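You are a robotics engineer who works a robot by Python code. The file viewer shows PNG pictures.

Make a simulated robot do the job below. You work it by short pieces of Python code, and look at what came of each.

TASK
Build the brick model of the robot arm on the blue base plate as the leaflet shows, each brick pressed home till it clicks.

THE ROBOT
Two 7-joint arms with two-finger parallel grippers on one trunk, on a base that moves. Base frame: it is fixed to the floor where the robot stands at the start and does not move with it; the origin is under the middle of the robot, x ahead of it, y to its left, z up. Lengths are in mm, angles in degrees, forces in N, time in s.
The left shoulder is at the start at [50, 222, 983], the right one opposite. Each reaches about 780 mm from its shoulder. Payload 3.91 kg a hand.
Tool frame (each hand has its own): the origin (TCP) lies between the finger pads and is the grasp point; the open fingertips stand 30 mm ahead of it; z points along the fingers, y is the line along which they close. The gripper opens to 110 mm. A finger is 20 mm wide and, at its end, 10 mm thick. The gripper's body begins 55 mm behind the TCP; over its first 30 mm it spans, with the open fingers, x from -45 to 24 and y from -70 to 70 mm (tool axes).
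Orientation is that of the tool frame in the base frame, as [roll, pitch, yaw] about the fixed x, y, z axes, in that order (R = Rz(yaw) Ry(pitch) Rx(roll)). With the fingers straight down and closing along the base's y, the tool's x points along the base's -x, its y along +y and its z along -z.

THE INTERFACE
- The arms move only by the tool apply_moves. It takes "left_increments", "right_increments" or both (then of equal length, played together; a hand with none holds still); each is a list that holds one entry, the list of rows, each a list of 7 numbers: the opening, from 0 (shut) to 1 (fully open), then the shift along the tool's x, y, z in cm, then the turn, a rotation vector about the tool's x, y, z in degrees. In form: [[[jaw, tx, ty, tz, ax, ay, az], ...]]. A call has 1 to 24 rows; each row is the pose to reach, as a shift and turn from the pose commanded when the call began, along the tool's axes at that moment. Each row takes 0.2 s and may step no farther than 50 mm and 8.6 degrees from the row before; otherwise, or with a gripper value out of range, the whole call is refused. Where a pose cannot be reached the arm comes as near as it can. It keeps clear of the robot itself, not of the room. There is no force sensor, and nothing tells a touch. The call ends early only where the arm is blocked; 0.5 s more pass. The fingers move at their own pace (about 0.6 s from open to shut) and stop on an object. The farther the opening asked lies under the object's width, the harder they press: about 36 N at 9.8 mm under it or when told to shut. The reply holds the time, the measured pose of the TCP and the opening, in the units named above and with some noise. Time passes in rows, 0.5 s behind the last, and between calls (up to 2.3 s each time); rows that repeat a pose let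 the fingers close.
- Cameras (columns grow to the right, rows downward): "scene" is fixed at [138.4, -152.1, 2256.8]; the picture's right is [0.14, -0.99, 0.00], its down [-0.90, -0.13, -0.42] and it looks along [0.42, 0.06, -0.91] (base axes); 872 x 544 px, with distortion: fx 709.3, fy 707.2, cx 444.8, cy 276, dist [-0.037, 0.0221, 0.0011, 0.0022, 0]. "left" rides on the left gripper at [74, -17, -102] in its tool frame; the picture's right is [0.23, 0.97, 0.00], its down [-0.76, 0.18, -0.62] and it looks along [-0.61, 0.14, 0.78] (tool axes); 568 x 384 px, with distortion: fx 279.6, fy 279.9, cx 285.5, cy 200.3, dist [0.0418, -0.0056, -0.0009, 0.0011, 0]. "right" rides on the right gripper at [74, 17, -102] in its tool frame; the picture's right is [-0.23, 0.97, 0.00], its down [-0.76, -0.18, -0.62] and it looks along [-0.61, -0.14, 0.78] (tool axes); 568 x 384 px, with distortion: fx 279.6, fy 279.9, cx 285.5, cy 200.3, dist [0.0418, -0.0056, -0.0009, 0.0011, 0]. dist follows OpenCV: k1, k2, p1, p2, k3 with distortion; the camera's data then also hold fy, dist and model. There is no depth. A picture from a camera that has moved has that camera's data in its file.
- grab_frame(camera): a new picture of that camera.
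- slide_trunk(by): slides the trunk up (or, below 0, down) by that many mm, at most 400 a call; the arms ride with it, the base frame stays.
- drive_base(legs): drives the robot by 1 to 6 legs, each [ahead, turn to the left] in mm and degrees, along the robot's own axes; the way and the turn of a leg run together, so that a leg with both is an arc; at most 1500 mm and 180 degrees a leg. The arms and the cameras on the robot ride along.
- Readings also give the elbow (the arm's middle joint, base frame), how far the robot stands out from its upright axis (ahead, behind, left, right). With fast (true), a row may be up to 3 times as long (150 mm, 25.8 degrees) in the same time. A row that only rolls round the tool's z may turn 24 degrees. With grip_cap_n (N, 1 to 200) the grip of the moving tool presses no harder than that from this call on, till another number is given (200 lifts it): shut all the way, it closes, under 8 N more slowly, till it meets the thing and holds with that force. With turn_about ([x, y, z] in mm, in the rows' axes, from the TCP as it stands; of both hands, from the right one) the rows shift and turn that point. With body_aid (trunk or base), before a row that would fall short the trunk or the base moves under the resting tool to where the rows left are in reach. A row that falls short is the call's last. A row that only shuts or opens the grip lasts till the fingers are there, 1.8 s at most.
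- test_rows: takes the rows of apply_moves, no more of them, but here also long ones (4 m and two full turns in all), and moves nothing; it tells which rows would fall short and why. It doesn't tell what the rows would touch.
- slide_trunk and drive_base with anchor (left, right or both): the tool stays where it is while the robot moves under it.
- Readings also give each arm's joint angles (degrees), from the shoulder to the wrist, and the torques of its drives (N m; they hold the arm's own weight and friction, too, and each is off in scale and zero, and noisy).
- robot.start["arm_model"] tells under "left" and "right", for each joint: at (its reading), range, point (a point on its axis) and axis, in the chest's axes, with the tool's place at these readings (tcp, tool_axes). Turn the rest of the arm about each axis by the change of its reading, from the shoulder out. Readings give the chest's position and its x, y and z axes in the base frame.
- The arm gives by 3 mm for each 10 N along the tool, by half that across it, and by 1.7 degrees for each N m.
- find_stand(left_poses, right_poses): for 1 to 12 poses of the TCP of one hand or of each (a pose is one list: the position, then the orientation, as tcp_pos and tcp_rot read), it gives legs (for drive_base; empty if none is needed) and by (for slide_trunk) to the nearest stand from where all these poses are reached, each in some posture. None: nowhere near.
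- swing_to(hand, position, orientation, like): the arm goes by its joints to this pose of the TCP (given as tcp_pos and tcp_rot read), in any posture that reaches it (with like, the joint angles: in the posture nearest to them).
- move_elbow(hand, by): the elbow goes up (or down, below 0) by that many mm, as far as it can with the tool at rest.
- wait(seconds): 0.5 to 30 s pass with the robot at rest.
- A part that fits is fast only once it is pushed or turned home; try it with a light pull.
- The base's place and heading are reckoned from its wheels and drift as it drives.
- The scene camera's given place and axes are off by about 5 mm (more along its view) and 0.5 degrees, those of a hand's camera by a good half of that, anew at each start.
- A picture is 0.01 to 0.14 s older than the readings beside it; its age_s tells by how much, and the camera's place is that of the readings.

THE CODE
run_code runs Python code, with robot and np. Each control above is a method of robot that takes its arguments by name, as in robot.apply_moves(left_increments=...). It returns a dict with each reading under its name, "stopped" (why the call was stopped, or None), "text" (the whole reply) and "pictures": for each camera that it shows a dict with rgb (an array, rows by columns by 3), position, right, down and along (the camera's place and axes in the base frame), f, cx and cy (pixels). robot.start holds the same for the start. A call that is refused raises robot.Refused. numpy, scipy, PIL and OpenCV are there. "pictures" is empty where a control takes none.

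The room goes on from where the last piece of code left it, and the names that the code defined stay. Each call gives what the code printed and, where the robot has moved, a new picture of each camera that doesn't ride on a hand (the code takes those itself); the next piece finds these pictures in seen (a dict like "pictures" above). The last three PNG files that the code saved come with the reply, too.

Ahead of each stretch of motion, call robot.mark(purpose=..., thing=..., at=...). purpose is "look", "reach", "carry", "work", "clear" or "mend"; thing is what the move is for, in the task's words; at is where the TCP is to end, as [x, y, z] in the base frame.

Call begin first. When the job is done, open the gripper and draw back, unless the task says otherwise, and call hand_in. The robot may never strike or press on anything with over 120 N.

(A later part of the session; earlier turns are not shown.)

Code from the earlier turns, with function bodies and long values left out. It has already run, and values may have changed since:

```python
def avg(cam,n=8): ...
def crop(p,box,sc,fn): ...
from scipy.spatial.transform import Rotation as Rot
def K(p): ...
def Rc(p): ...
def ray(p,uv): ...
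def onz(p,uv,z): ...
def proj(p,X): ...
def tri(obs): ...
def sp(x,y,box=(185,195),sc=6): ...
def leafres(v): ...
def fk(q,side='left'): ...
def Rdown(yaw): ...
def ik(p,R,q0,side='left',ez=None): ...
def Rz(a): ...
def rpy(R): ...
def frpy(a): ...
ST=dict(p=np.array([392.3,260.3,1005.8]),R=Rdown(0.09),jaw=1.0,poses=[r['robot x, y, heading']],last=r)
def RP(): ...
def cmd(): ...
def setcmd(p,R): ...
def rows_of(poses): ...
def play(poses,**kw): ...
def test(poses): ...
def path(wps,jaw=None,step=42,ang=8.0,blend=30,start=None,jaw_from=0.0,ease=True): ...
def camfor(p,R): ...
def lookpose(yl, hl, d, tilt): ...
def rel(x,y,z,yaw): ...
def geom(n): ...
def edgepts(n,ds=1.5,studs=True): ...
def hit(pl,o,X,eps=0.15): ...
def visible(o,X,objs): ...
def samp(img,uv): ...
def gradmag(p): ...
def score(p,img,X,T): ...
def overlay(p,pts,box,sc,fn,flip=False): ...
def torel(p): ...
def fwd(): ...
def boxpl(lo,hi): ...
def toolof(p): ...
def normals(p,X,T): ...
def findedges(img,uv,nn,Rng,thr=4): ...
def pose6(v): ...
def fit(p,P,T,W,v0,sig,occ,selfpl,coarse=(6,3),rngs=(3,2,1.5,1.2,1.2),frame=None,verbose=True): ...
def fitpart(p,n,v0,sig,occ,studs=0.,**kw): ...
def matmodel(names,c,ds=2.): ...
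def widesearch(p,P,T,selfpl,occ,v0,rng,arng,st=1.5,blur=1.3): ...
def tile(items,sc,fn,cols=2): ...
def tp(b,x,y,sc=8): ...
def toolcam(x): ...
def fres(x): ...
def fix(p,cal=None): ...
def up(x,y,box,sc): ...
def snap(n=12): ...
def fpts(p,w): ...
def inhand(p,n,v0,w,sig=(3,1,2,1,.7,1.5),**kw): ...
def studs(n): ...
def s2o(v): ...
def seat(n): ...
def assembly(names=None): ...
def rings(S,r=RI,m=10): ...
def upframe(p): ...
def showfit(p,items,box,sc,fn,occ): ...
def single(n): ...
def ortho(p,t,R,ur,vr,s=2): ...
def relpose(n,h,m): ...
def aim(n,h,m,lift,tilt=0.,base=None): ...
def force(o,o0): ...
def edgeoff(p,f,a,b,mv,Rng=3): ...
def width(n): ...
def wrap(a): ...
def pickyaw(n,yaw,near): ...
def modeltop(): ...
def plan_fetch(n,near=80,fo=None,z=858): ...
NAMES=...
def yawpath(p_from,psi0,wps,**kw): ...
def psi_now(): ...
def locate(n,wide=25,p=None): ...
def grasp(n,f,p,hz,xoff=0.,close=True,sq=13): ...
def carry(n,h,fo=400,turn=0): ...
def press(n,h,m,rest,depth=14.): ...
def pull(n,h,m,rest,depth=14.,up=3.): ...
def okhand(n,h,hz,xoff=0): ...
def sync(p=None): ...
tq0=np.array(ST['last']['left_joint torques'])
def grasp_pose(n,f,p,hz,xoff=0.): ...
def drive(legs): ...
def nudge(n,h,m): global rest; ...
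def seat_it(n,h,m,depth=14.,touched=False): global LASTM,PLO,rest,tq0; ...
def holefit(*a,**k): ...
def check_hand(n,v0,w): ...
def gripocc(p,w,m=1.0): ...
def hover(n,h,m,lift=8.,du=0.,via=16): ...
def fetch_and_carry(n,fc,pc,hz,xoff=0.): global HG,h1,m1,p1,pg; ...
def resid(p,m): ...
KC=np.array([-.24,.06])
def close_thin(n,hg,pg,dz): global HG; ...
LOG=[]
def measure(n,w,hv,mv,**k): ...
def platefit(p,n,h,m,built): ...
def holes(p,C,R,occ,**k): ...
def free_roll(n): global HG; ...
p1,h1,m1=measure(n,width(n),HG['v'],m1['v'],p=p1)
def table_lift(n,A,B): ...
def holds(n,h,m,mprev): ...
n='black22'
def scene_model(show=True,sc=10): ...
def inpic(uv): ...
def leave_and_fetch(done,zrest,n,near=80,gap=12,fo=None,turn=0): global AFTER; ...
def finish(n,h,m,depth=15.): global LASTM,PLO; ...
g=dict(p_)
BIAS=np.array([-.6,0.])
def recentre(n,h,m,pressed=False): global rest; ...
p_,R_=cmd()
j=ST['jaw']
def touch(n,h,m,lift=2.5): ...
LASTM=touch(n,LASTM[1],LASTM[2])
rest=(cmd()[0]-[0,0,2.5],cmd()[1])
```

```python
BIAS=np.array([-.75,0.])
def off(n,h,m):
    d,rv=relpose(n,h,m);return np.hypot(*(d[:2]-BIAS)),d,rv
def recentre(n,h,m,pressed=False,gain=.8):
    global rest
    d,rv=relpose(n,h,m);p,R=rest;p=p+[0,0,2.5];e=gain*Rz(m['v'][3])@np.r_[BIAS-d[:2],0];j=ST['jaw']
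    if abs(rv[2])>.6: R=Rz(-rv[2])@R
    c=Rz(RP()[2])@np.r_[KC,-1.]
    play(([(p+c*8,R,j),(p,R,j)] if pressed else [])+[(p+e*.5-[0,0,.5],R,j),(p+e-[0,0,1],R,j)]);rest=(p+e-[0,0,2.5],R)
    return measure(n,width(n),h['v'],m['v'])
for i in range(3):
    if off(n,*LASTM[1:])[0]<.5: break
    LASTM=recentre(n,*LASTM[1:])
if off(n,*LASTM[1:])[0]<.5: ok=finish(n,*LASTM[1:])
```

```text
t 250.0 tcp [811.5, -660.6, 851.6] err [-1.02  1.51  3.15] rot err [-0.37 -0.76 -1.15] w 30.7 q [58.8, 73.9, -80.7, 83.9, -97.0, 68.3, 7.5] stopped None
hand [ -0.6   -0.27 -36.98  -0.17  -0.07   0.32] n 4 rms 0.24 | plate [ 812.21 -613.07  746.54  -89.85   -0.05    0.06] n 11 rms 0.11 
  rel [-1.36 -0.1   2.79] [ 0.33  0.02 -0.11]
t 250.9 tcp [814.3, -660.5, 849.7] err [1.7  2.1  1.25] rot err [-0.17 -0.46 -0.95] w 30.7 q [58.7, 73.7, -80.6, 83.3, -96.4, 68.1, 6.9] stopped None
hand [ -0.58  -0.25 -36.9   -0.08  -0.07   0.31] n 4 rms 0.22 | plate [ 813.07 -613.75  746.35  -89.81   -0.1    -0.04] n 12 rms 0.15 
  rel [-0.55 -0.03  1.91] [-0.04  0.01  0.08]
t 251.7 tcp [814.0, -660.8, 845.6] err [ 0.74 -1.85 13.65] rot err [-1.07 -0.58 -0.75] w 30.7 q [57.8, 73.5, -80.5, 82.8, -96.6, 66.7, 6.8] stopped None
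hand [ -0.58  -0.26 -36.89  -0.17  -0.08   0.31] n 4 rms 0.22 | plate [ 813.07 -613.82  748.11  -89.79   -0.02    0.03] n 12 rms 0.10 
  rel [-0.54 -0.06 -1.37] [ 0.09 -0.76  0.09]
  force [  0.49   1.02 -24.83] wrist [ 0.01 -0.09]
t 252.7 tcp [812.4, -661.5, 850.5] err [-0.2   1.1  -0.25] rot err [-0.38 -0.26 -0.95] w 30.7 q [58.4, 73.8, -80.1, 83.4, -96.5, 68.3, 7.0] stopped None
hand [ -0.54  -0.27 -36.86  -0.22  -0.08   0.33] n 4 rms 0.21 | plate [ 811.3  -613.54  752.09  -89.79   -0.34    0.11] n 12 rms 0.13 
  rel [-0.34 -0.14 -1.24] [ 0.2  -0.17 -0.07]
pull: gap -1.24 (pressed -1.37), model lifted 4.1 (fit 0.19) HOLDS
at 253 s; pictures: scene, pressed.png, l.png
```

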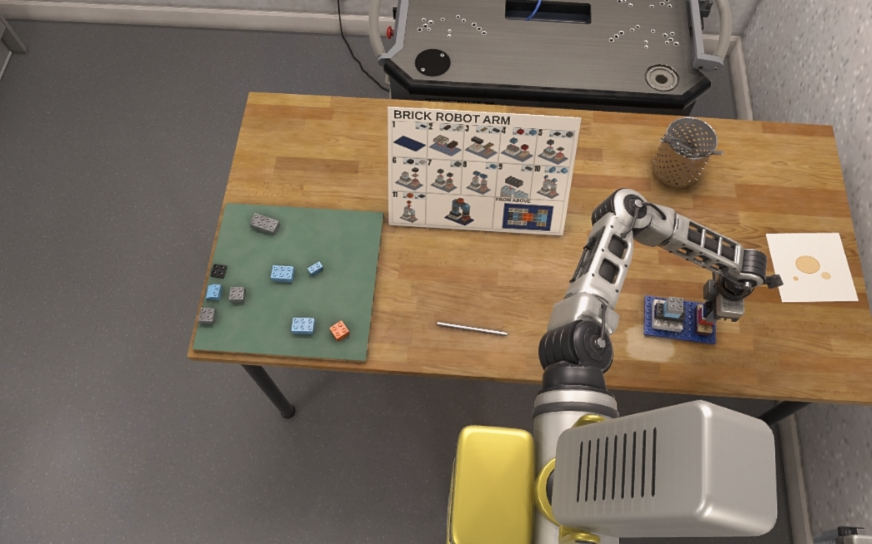

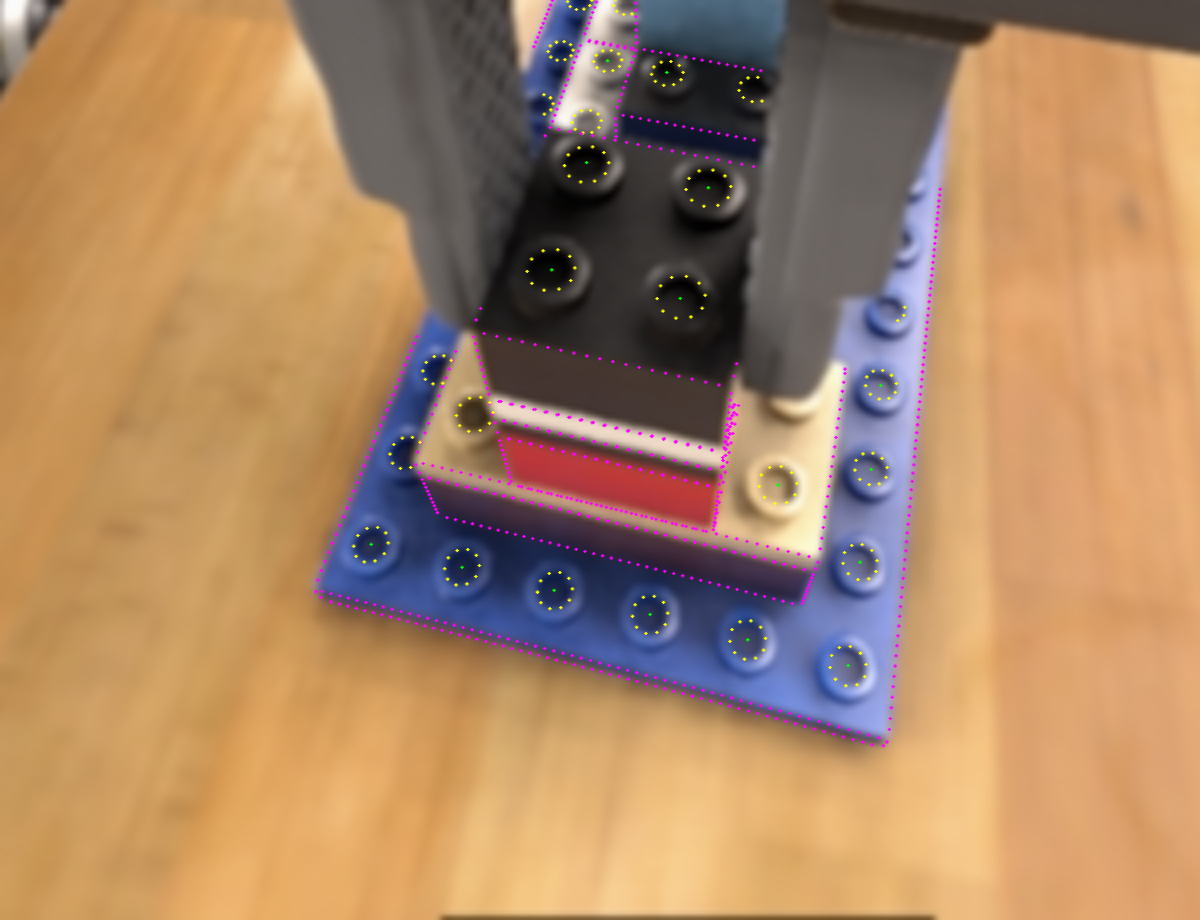

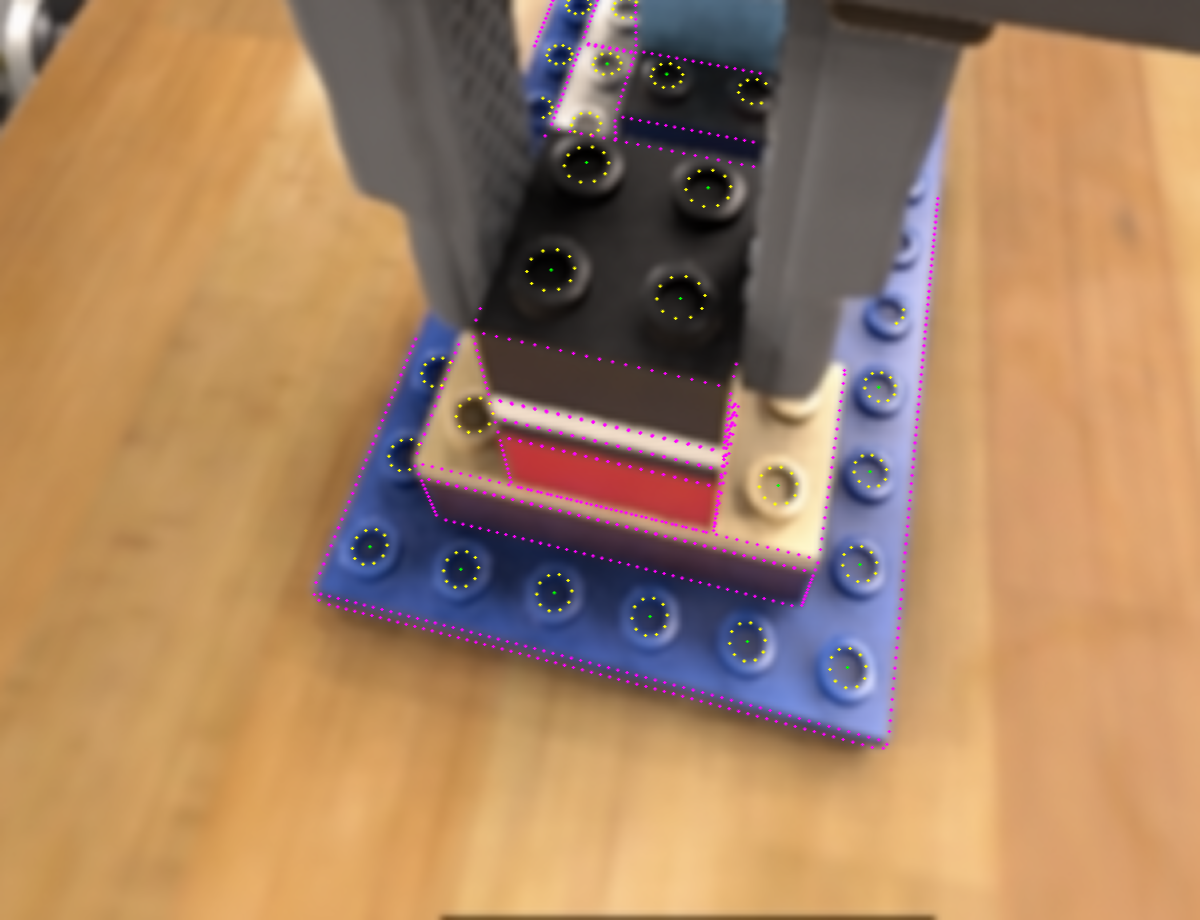

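```python
def seat_it(n,h,m,depth=15.,b0=0.):
    """onto the studs, slide to the centre if not caught, press, light pull"""
    global tq0,rest,LASTM,BIAS
    tq0=np.array(ST['last']['left_joint torques']);BIAS=np.array([b0,0.])
    LASTM=touch(n,h,m,lift=1.8);rest=(cmd()[0]-[0,0,1.8],cmd()[1]);ztop=None
    for i in range(5):
        d,rv=relpose(n,*LASTM[1:])
        caught=(abs(d[1])<.3 and abs(d[0]-.45*(d[2]-3.4))<.42 and d[2]<4.2) or (ztop is not None and d[2]<ztop-.65)
        if caught or i==4: break
        ztop=d[2] if ztop is None else min(ztop,d[2]);BIAS=np.array([.45*(ztop-4.25),0.])
        if np.hypot(*(d[:2]-BIAS))<.3: caught=True;break
        rest=(rest[0]-[0,0,.2 if i==0 else 0],rest[1]);LASTM=recentre(n,*LASTM[1:])
    if not caught: print('NOT CAUGHT');return False
    z0=d[2]
    ok=finish(n,*LASTM[1:],depth=depth);print('travel under the press %.2f'%(z0-relpose(n,*LOG[-2][3:])[0][2]));return ok
leave_and_fetch(n,rest[0][2]-1,'greyB',near=80,gap=12)
n='greyB';pc,fc,fe=locate(n,wide=35)
```

```text
fetch greyB drive -853 rel [211.53 443.09 858.  ] psi 98.1 rows 8
t 254.4 tcp [812.8, -662.6, 871.7] err [ 0.2  -0.   -0.25] rot err [-0.38 -0.26 -0.95] w 53.7 q [60.1, 75.4, -78.7, 85.6, -96.1, 71.4, 7.3] stopped None
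released: plate [ 812.27 -614.58  746.89  -89.94   -0.11    0.16] 24 0.17 moved [ 0.97 -1.04]
   plate 10 [ 0.01 -0.04] [0.07 0.08]
   whiteA 2 [0.02 0.28] [0.08 0.09]
   whiteB 4 [0.05 0.09] [0.13 0.19]
   tanP 2 [-0.15  0.03] [0.01 0.01]
   black24 2 [-0.43 -0.14] [0.11 0.01]
   black22 4 [0.03 0.  ] [0.05 0.05]
t 256.5 tcp [775.8, -462.0, 856.0] err [ 3.41  2.43 -2.  ] rot err [-0.34 -0.45 -0.98] w 43.5 q [52.3, 106.4, -95.7, 123.5, -107.7, 49.5, 26.9] stopped None
t 261.1 base [268.0, 557.5, -86.1] tcp [726.4, 379.8, 856.0] [-179.4, -0.4, -82.7] stopped None
shift [5.5 1. ] turn 1.0 | edges [722.6  388.15 759.38 -80.58] rms 0.30 n 195
holes [722.59 388.15 759.4  -80.49] n 4 rms 0.05 sd [0.14 0.32 0.73 0.27]
tool [726.65 379.72 856.  ] cmd [726.4 379.8 856. ]
at 261 s; pictures: scene, after.png, l.png
```

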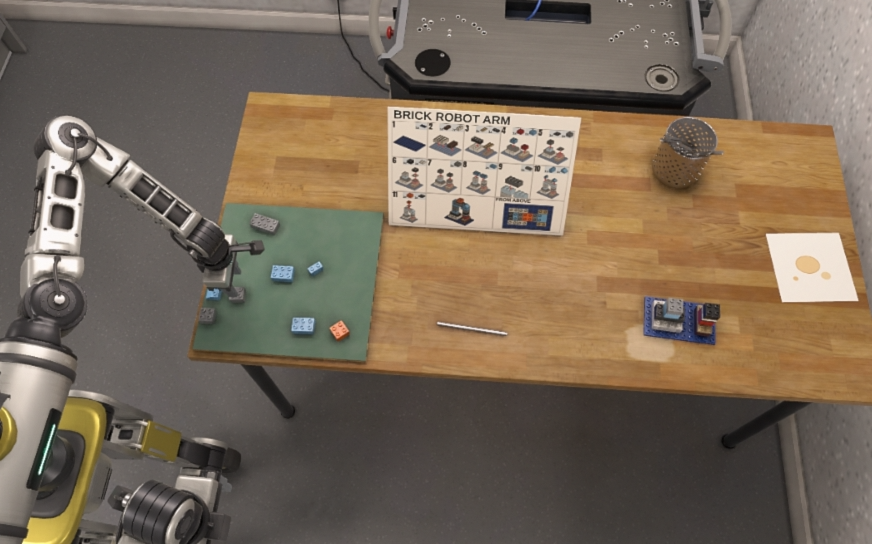

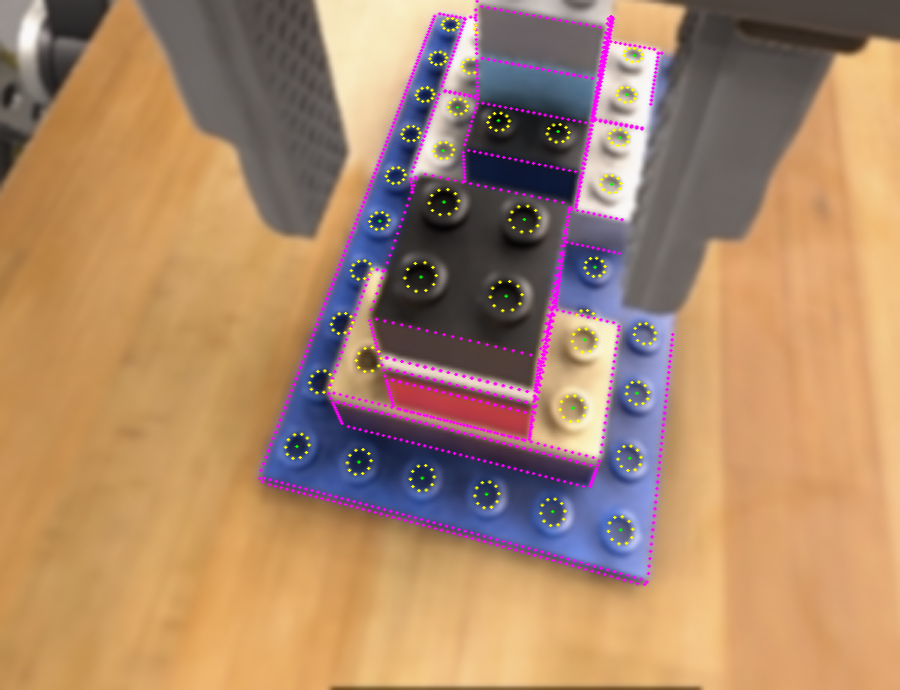

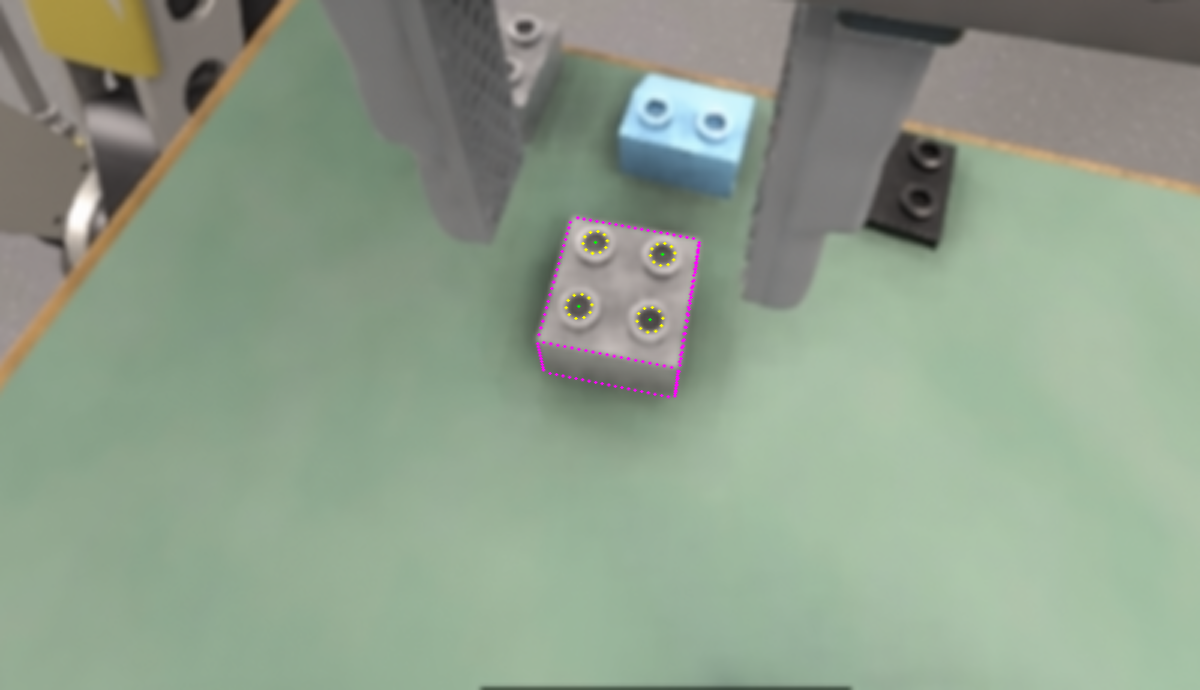

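```python
def sync(p=None):
    o=ST['last'];t,R=np.array(o['left_tcp_pos']),frpy(o['left_tcp_rot'])
    t2,R2=toolof(robot.grab_frame(camera='left')['pictures']['left'])
    setcmd((t+t2)/2,Rot.from_matrix([R,R2]).mean().as_matrix())
sync();print(rpy(cmd()[1]))
fetch_and_carry(n,fc,pc,-37)
```

```text
[-179.38   -0.36  -82.7 ]
t 262.7 tcp [722.3, 388.4, 796.7] err [-0.17  0.21  0.3 ] rot err [ 0.18  0.13 -0.31] w 30.7 q [48.0, 97.9, -102.1, 116.6, -115.0, 40.7, 35.2] stopped None
in hand: edges [  0.69  -0.18 -36.47   0.5   -0.01   0.1 ] holes [  0.66  -0.21 -36.61   0.23   0.     0.07] n 4 rms 0.04 part z 758.8
carry greyB drive 774 rel [400.   465.47 901.81] rows 8
t 264.8 tcp [761.0, 191.0, 902.4] err [1.4  0.76 0.59] rot err [-0.3  -0.    0.24] w 30.7 q [61.2, 78.7, -76.1, 90.7, -95.7, 75.5, 8.5] stopped None
t 268.9 base [319.2, -226.7, -85.9] tcp [819.8, -589.9, 902.4] [179.9, -0.2, -89.3] stopped None
hand [  0.68  -0.12 -36.57  -0.     0.02   0.16] n 4 rms 0.14 | plate [ 822.37 -611.18  747.27  -89.48   -0.13   -0.01] n 23 rms 0.18 
  rel [11.81 -3.77 35.18] [-0.    0.08  0.13]
at 269 s; pictures: scene, h.png, l.png
```

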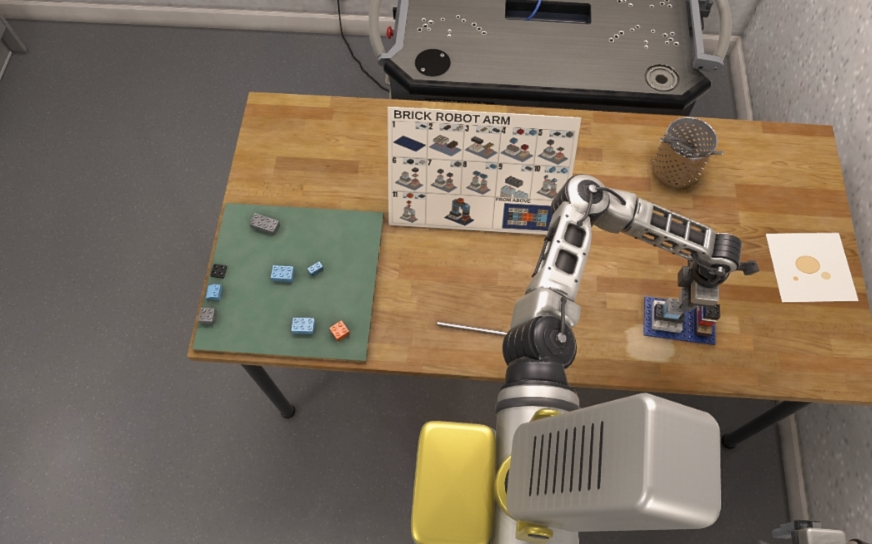

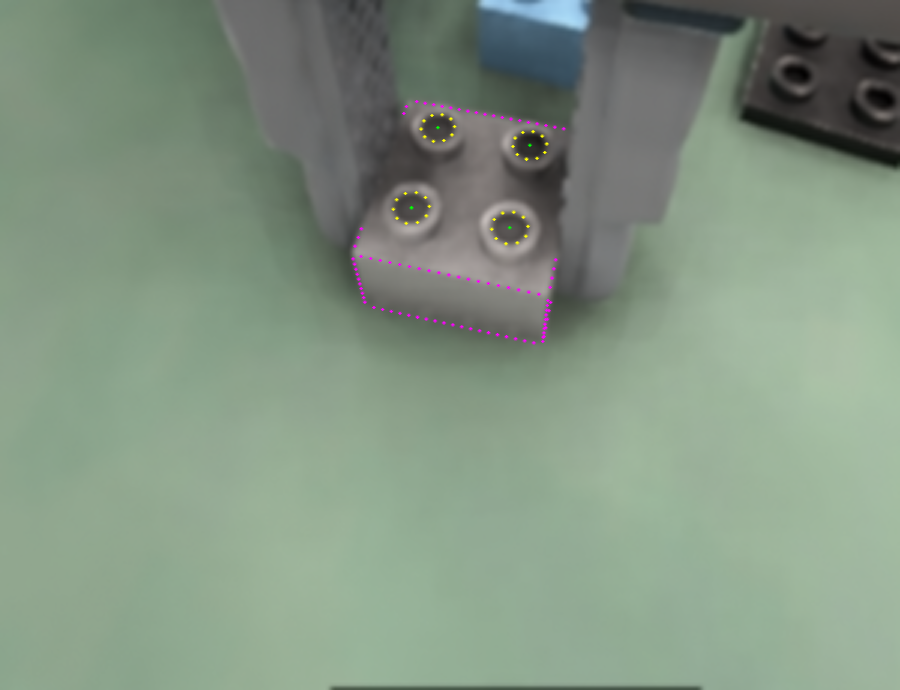

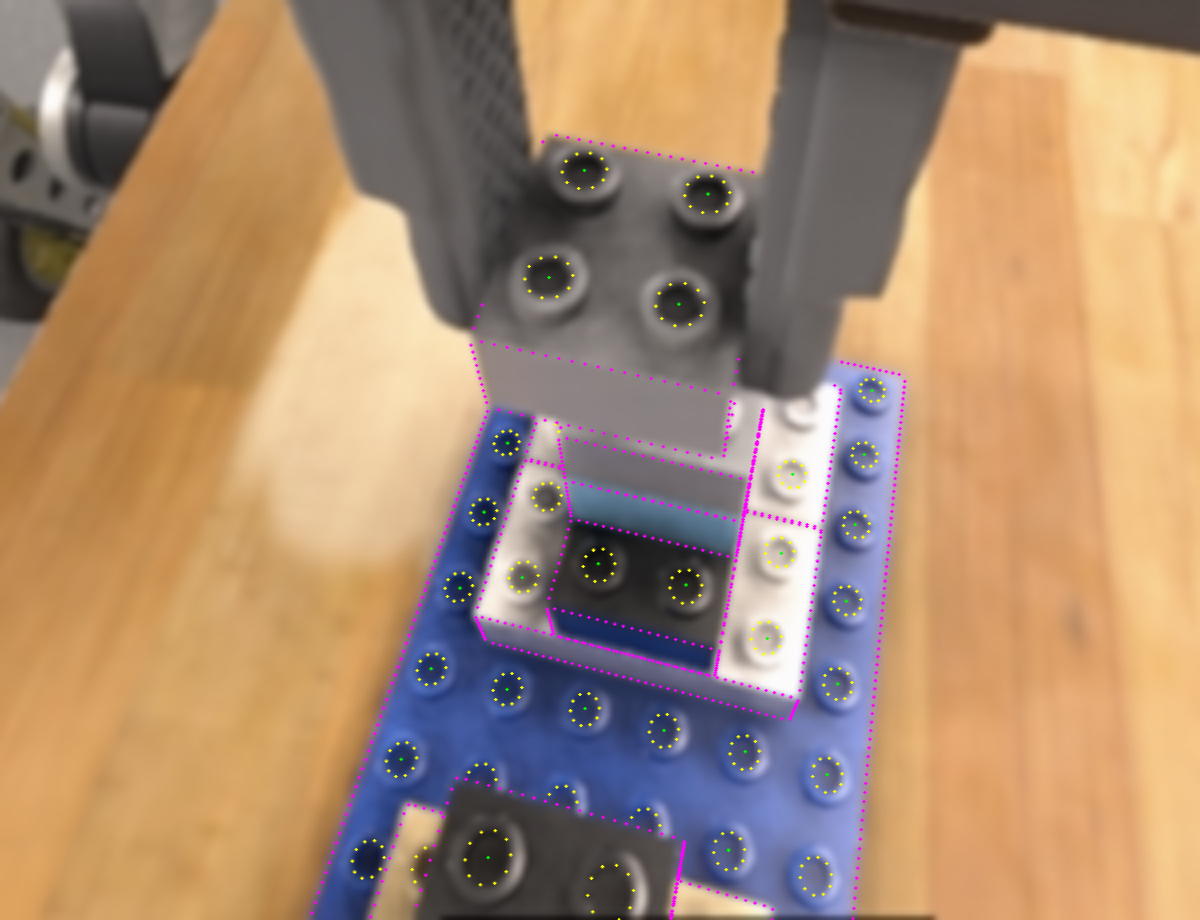

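```python
resid(p1,m1)
p2,h2,m2=hover(n,h1,m1)
ok=seat_it(n,h2,m2)
```

```text
plate 16 [ 0.   -0.05] [0.09 0.14]
   whiteA 1 [-0.05  0.12] [0. 0.]
   whiteB 3 [0.11 0.23] [0.06 0.23]
   black24 2 [-0.23 -0.11] [0.04 0.08]
   black22 1 [0.02 0.02] [0. 0.]
t 269.8 tcp [823.0, -577.7, 874.9] err [-0.01  0.54 -0.23] rot err [-0.05 -0.03  0.25] w 30.7 q [57.8, 79.4, -77.6, 90.5, -96.1, 70.5, 8.1] stopped None
hand [  0.64  -0.15 -36.68   0.01   0.02   0.13] n 4 rms 0.12 | plate [ 822.46 -611.29  747.79  -89.37   -0.06   -0.24] n 20 rms 0.16 
  rel [-0.74  0.48  9.44] [-0.    0.17  0.14]
t 270.6 tcp [821.3, -577.0, 870.9] err [-1.19  1.74  3.41] rot err [-0.07 -0.12  0.4 ] w 30.7 q [57.2, 78.7, -77.9, 89.8, -96.4, 69.7, 8.1] stopped None
hand [  0.67  -0.14 -36.62   0.03   0.02   0.14] n 4 rms 0.12 | plate [ 823.55 -610.52  747.8   -89.39   -0.06   -0.11] n 18 rms 0.12 
  rel [-0.28 -0.17  3.06] [0.17 0.11 0.08]
t 271.5 tcp [822.8, -577.5, 866.1] err [-0.31 -2.52 15.41] rot err [-0.47 -0.13  0.3 ] w 30.7 q [56.5, 78.4, -77.8, 89.1, -96.4, 68.6, 7.7] stopped None
hand [  0.74  -0.1  -36.51   0.04   0.01   0.22] n 4 rms 0.11 | plate [ 822.49 -610.21  747.53  -89.39    0.01   -0.13] n 20 rms 0.15 
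  rel [-0.15  0.02  0.24] [ 0.06 -0.35  0.22]
  force [  1.09   0.71 -30.93] wrist [-0.21 -0.25]
t 272.5 tcp [821.7, -577.5, 869.6] err [-0.77  1.14  0.11] rot err [ 0.23  0.08 -0.2 ] w 30.7 q [56.9, 78.6, -77.5, 89.8, -96.4, 69.9, 7.6] stopped None
hand [  0.87  -0.1  -36.37   0.06   0.02   0.27] n 4 rms 0.12 | plate [ 821.69 -609.47  749.56  -89.76   -0.17    0.1 ] n 18 rms 0.13 
  rel [ 0.19 -0.02 -0.03] [0.07 0.02 0.07]
pull: gap -0.03 (pressed 0.24), model lifted 2.5 (fit 0.14) HOLDS
travel under the press 2.82
at 272 s; pictures: scene, pressed.png, l.png
```

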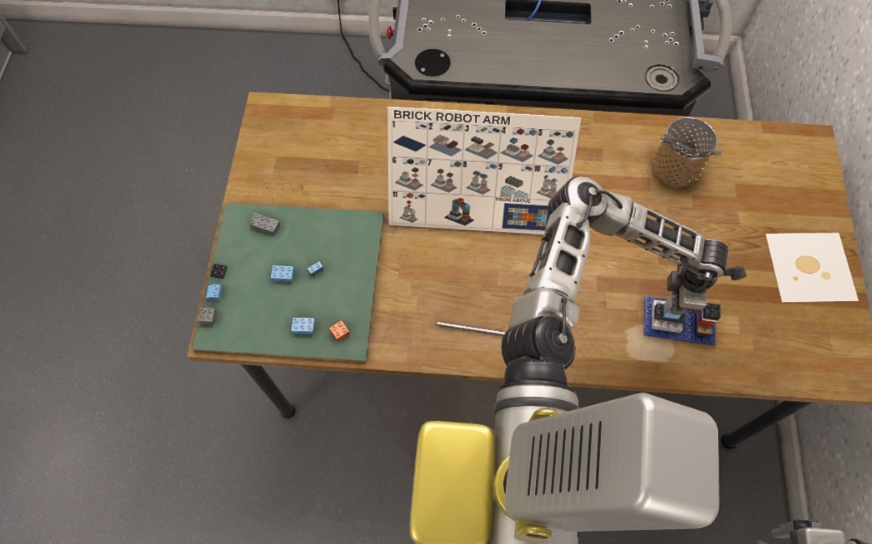

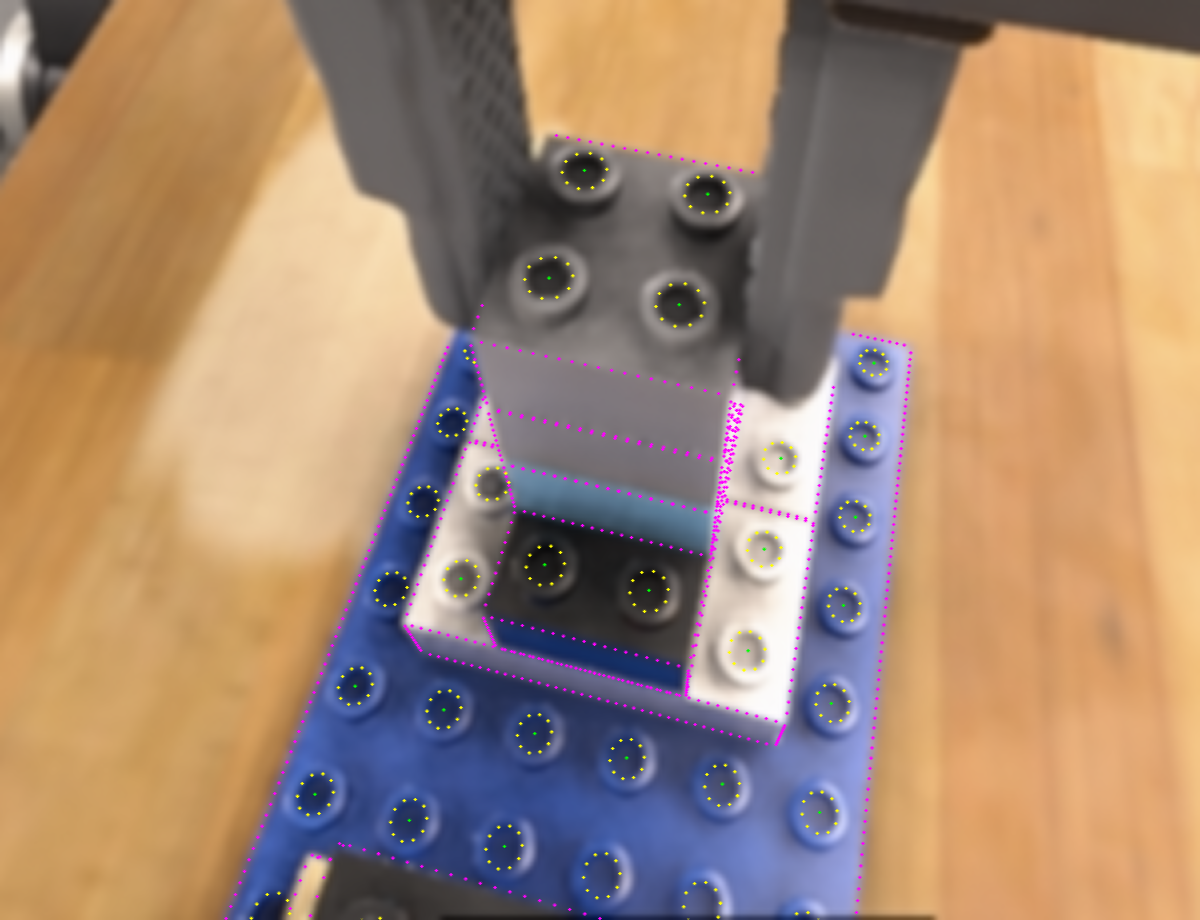

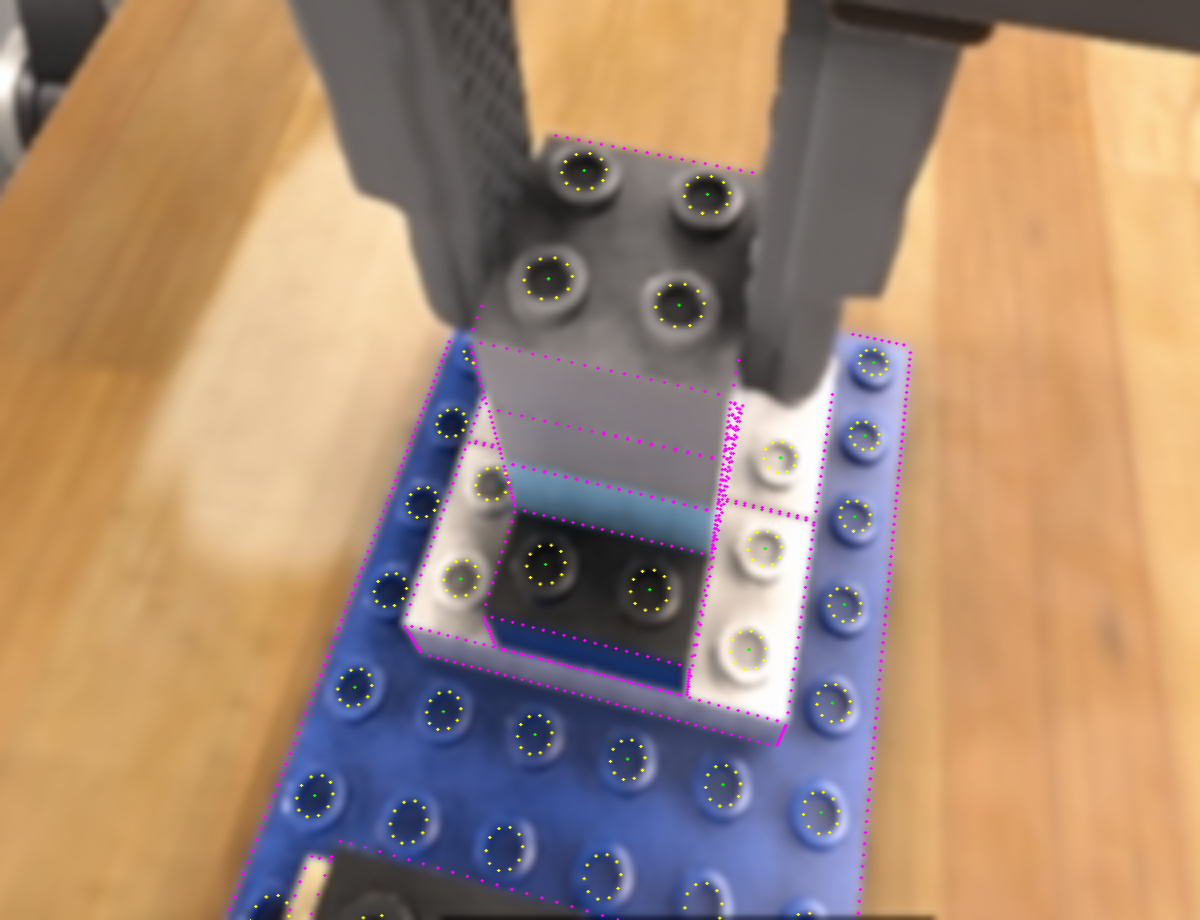

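```python
leave_and_fetch(n,rest[0][2],'greyC',near=80,gap=12)
n='greyC';pc,fc,fe=locate(n,wide=35)
```

```text
fetch greyC drive -889 rel [247.52 388.47 858.  ] psi 96.0 rows 7
t 274.0 tcp [820.8, -577.3, 892.7] err [-1.67  1.31  1.01] rot err [ 0.13  0.08 -0.1 ] w 53.6 q [58.5, 80.2, -75.8, 91.9, -95.9, 73.1, 8.0] stopped None
released: plate [ 822.08 -610.8   746.81  -89.76    0.02    0.02] 26 0.15 moved [ 0.39 -1.33]
   plate 16 [ 0.02 -0.02] [0.08 0.2 ]
   whiteA 2 [-0.09  0.2 ] [0.01 0.03]
   whiteB 3 [-0.03  0.05] [0.09 0.12]
   black24 2 [-0.07 -0.04] [0.04 0.  ]
   greyB 4 [0.02 0.01] [0.03 0.05]
t 275.8 tcp [723.3, -443.8, 860.0] err [-0.99  1.63  2.  ] rot err [-0.17 -0.32 -0.24] w 43.6 q [47.0, 95.8, -84.8, 127.5, -112.2, 58.3, 40.2] stopped None
t 280.4 base [260.3, 653.7, -86.2] tcp [664.2, 435.2, 858.6] [-179.8, -0.4, -84.4] stopped None
shift [2.5 2.5] turn 0.0 | edges [664.16 444.55 759.24 -83.85] rms 0.31 n 193
holes [664.05 444.69 759.18 -84.15] n 4 rms 0.02 sd [0.11 0.31 0.71 0.25]
tool [664.21 435.67 860.4 ] cmd [664.2  435.43 859.5 ]
at 280 s; pictures: scene, after.png, l.png
```

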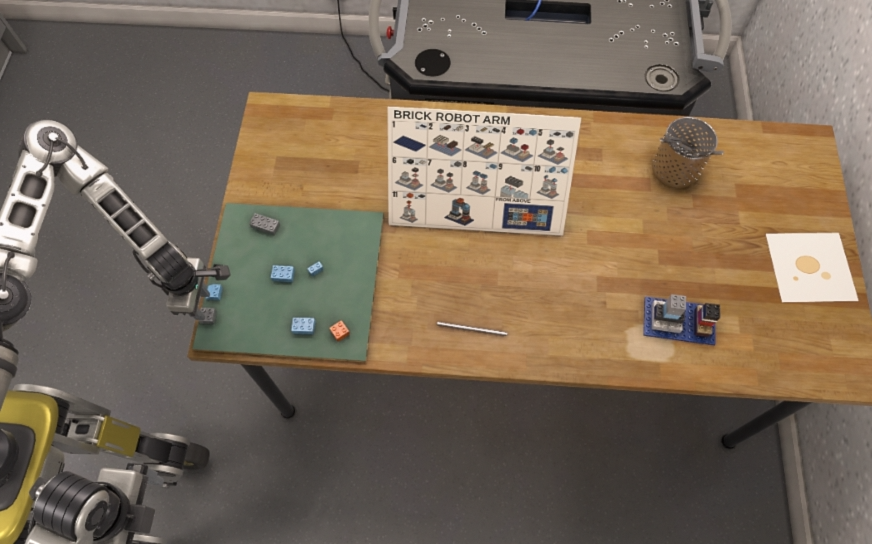

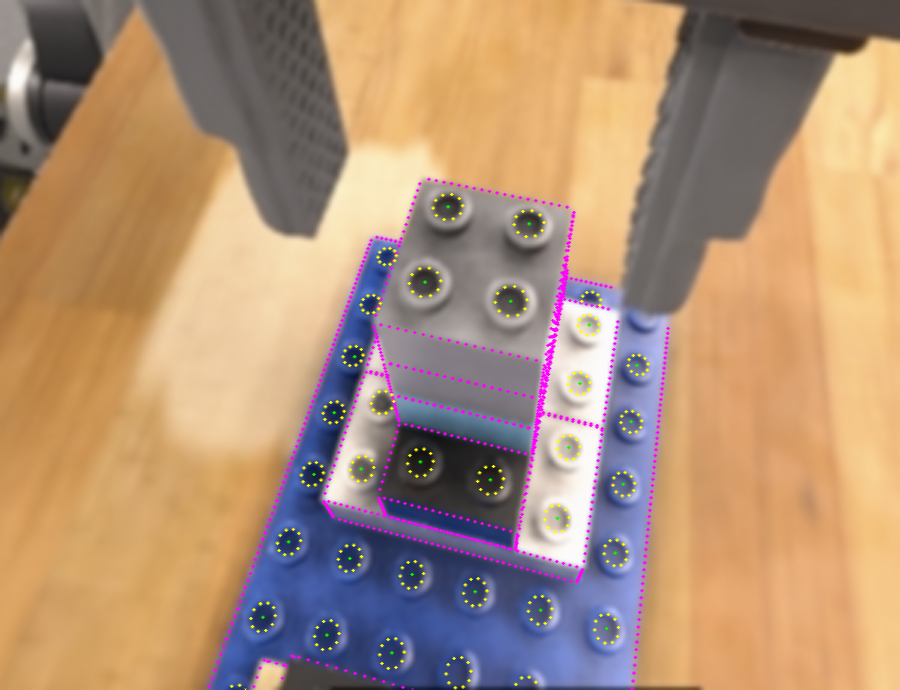

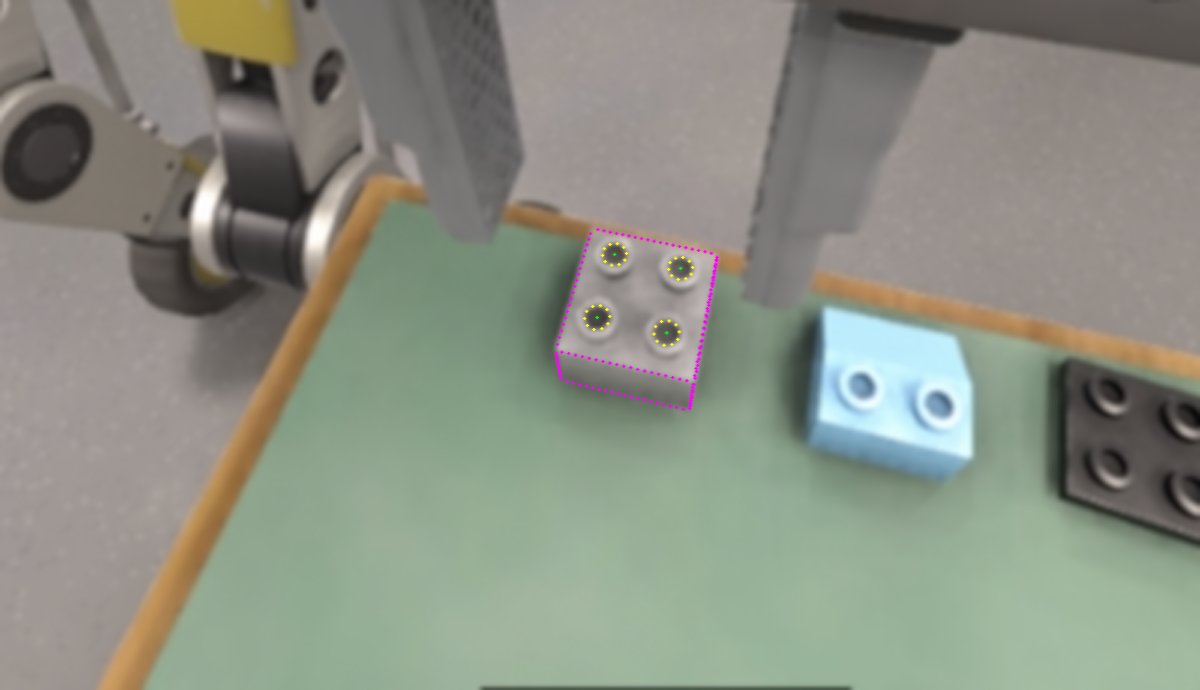

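```python
fetch_and_carry(n,fc,pc,-37);print(ST['last']['left_elbow'],ST['last']['chest position'])
```

```text
t 282.1 tcp [663.8, 445.9, 795.1] err [-0.25  1.44 -0.18] rot err [ 0.31 -0.07 -0.25] w 30.4 q [41.1, 88.6, -89.6, 119.9, -120.3, 50.5, 44.2] stopped None
in hand: edges [ -0.14  -0.1  -36.63  -0.03  -0.02   0.07] holes [ -0.05  -0.11 -36.43   0.19   0.02   0.01] n 4 rms 0.04 part z 759.5
carry greyC drive 947 rel [400.   473.77 908.23] rows 7
t 284.0 tcp [759.1, 286.7, 907.2] err [-0.43  0.77 -1.03] rot err [ 0.2  -0.1   0.16] w 30.4 q [56.9, 77.7, -69.7, 89.8, -96.9, 78.1, 8.2] stopped None
t 288.9 base [314.1, -260.0, -86.0] tcp [817.3, -628.4, 906.9] [-179.9, 0.2, -89.3] stopped None
hand [ -0.01  -0.1  -36.37  -0.32   0.02   0.04] n 4 rms 0.06 | plate [ 825.37 -607.23  745.74  -89.16   -0.15    0.1 ] n 21 rms 0.16 
  rel [-29.72  -9.09  40.54] [ 0.19  0.14 -0.43]
[836.1, -344.7, 1158.8] [317.2, -260.6, 1199.5]
at 289 s; pictures: scene, h.png, l.png
```

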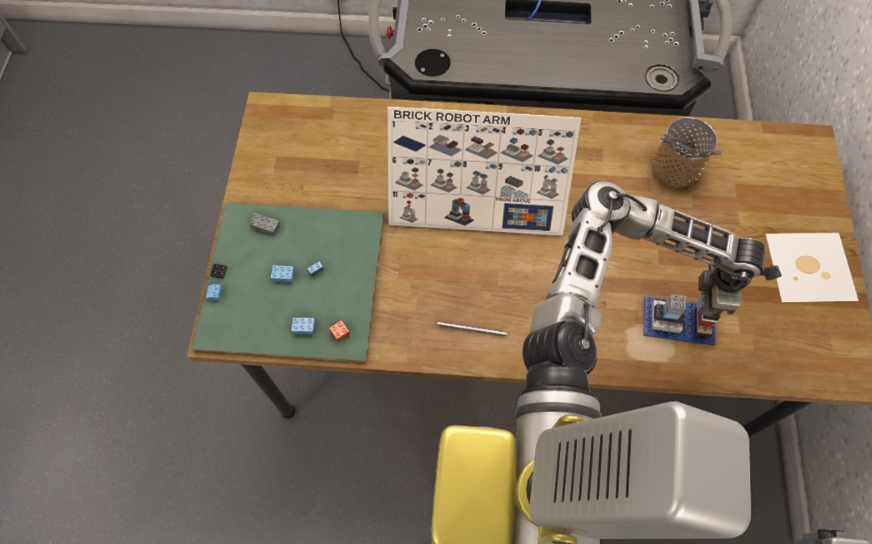

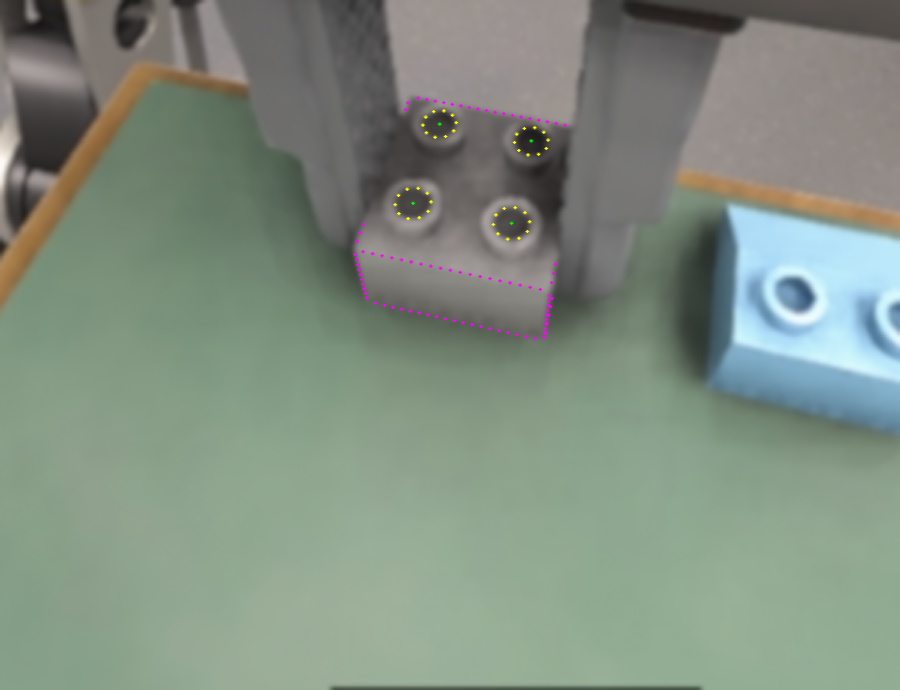

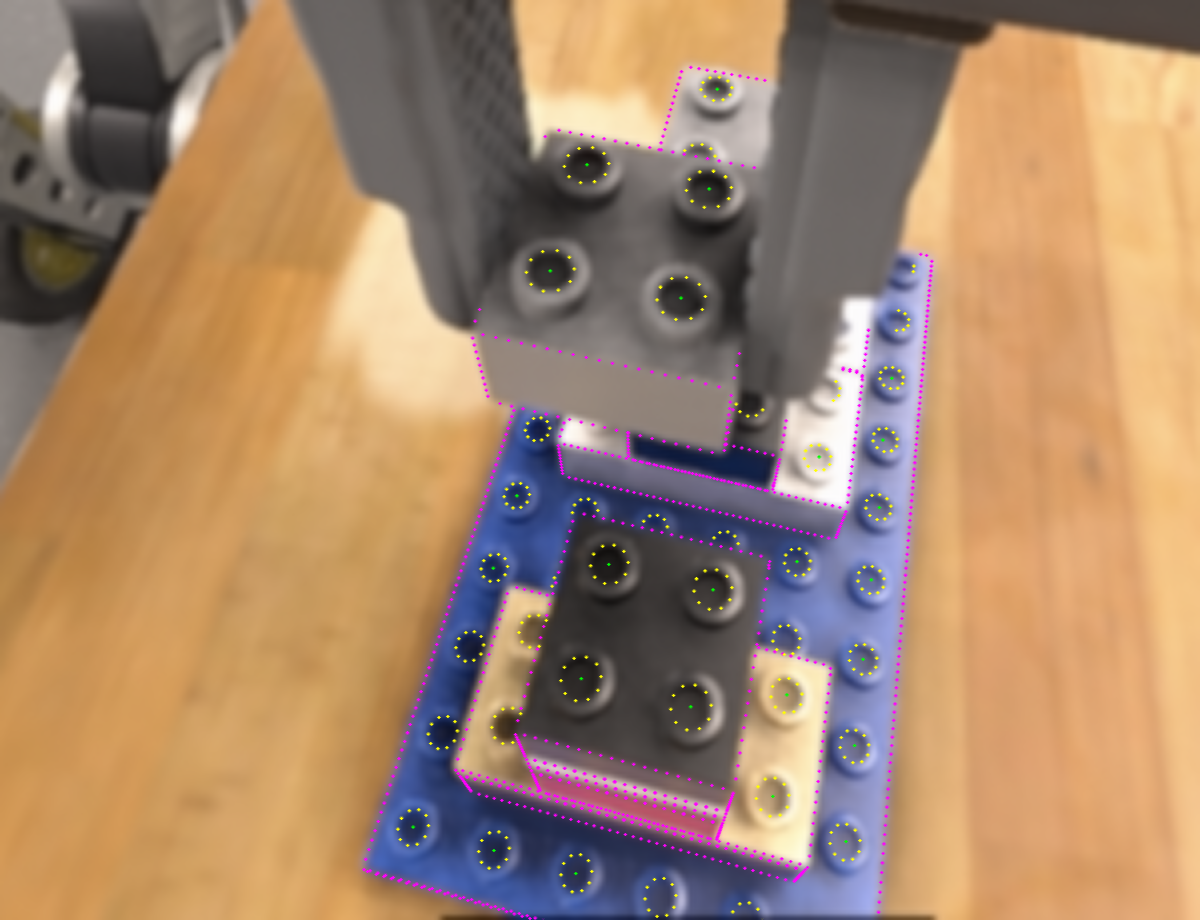

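```python
resid(p1,m1)
p2,h2,m2=hover(n,h1,m1)
ok=seat_it(n,h2,m2,b0=-.2)
```

```text
plate 13 [0.05 0.01] [0.09 0.18]
   whiteB 1 [-0.23  0.33] [0. 0.]
   tanP 2 [-0.1   0.03] [0.01 0.01]
   black22 4 [ 0.03 -0.02] [0.04 0.05]
   greyB 1 [0.07 0.17] [0. 0.]
t 290.6 tcp [826.5, -655.5, 874.1] err [-0.17  1.27  0.27] rot err [0.1  0.16 0.06] w 30.4 q [56.1, 70.3, -70.2, 78.7, -98.4, 76.1, 4.6] stopped None
hand [  0.04  -0.09 -36.37  -0.33   0.01  -0.  ] n 4 rms 0.04 | plate [ 825.85 -608.48  746.22  -89.1    -0.09   -0.04] n 12 rms 0.11 
  rel [-1.02 -0.7   8.43] [ 0.03  0.29 -0.01]
t 291.5 tcp [827.6, -659.0, 869.6] err [ 0.21 -1.36  2.4 ] rot err [0.14 0.15 0.04] w 30.4 q [55.7, 69.6, -70.3, 77.5, -98.5, 75.4, 4.1] stopped None
hand [  0.04  -0.09 -36.36  -0.33   0.01   0.  ] n 4 rms 0.04 | plate [ 825.24 -609.46  747.78  -88.92   -0.05    0.01] n 12 rms 0.11 
  rel [0.07 0.04 3.26] [ 0.08  0.23 -0.27]
t 292.3 tcp [826.7, -656.8, 867.0] err [-1.34 -2.77 16.6 ] rot err [-0.45  0.03  0.04] w 30.4 q [54.9, 69.4, -70.2, 77.0, -98.6, 74.2, 3.7] stopped None
hand [ -0.03  -0.14 -36.52  -0.37   0.02  -0.02] n 4 rms 0.05 | plate [ 825.03 -609.01  747.43  -89.02   -0.1    -0.06] n 12 rms 0.11 
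  rel [-0.03 -0.03 -0.16] [ 0.16 -0.23 -0.26]
  force [  1.37   1.25 -30.24] wrist [-0.1  -0.38]
t 293.3 tcp [826.2, -658.2, 868.9] err [-1.19 -0.51 -0.3 ] rot err [-0.06  0.14  0.04] w 30.4 q [55.4, 69.8, -70.0, 77.9, -98.6, 75.2, 4.2] stopped None
hand [ -0.04  -0.17 -36.53  -0.46   0.01   0.01] n 4 rms 0.05 | plate [ 825.49 -608.25  749.14  -89.05    0.03   -0.12] n 12 rms 0.10 
  rel [-0.01  0.08 -0.39] [-0.04  0.19 -0.28]
pull: gap -0.39 (pressed -0.16), model lifted 2.6 (fit 0.14) HOLDS
travel under the press 3.43
at 293 s; pictures: scene, pressed.png, l.png
```

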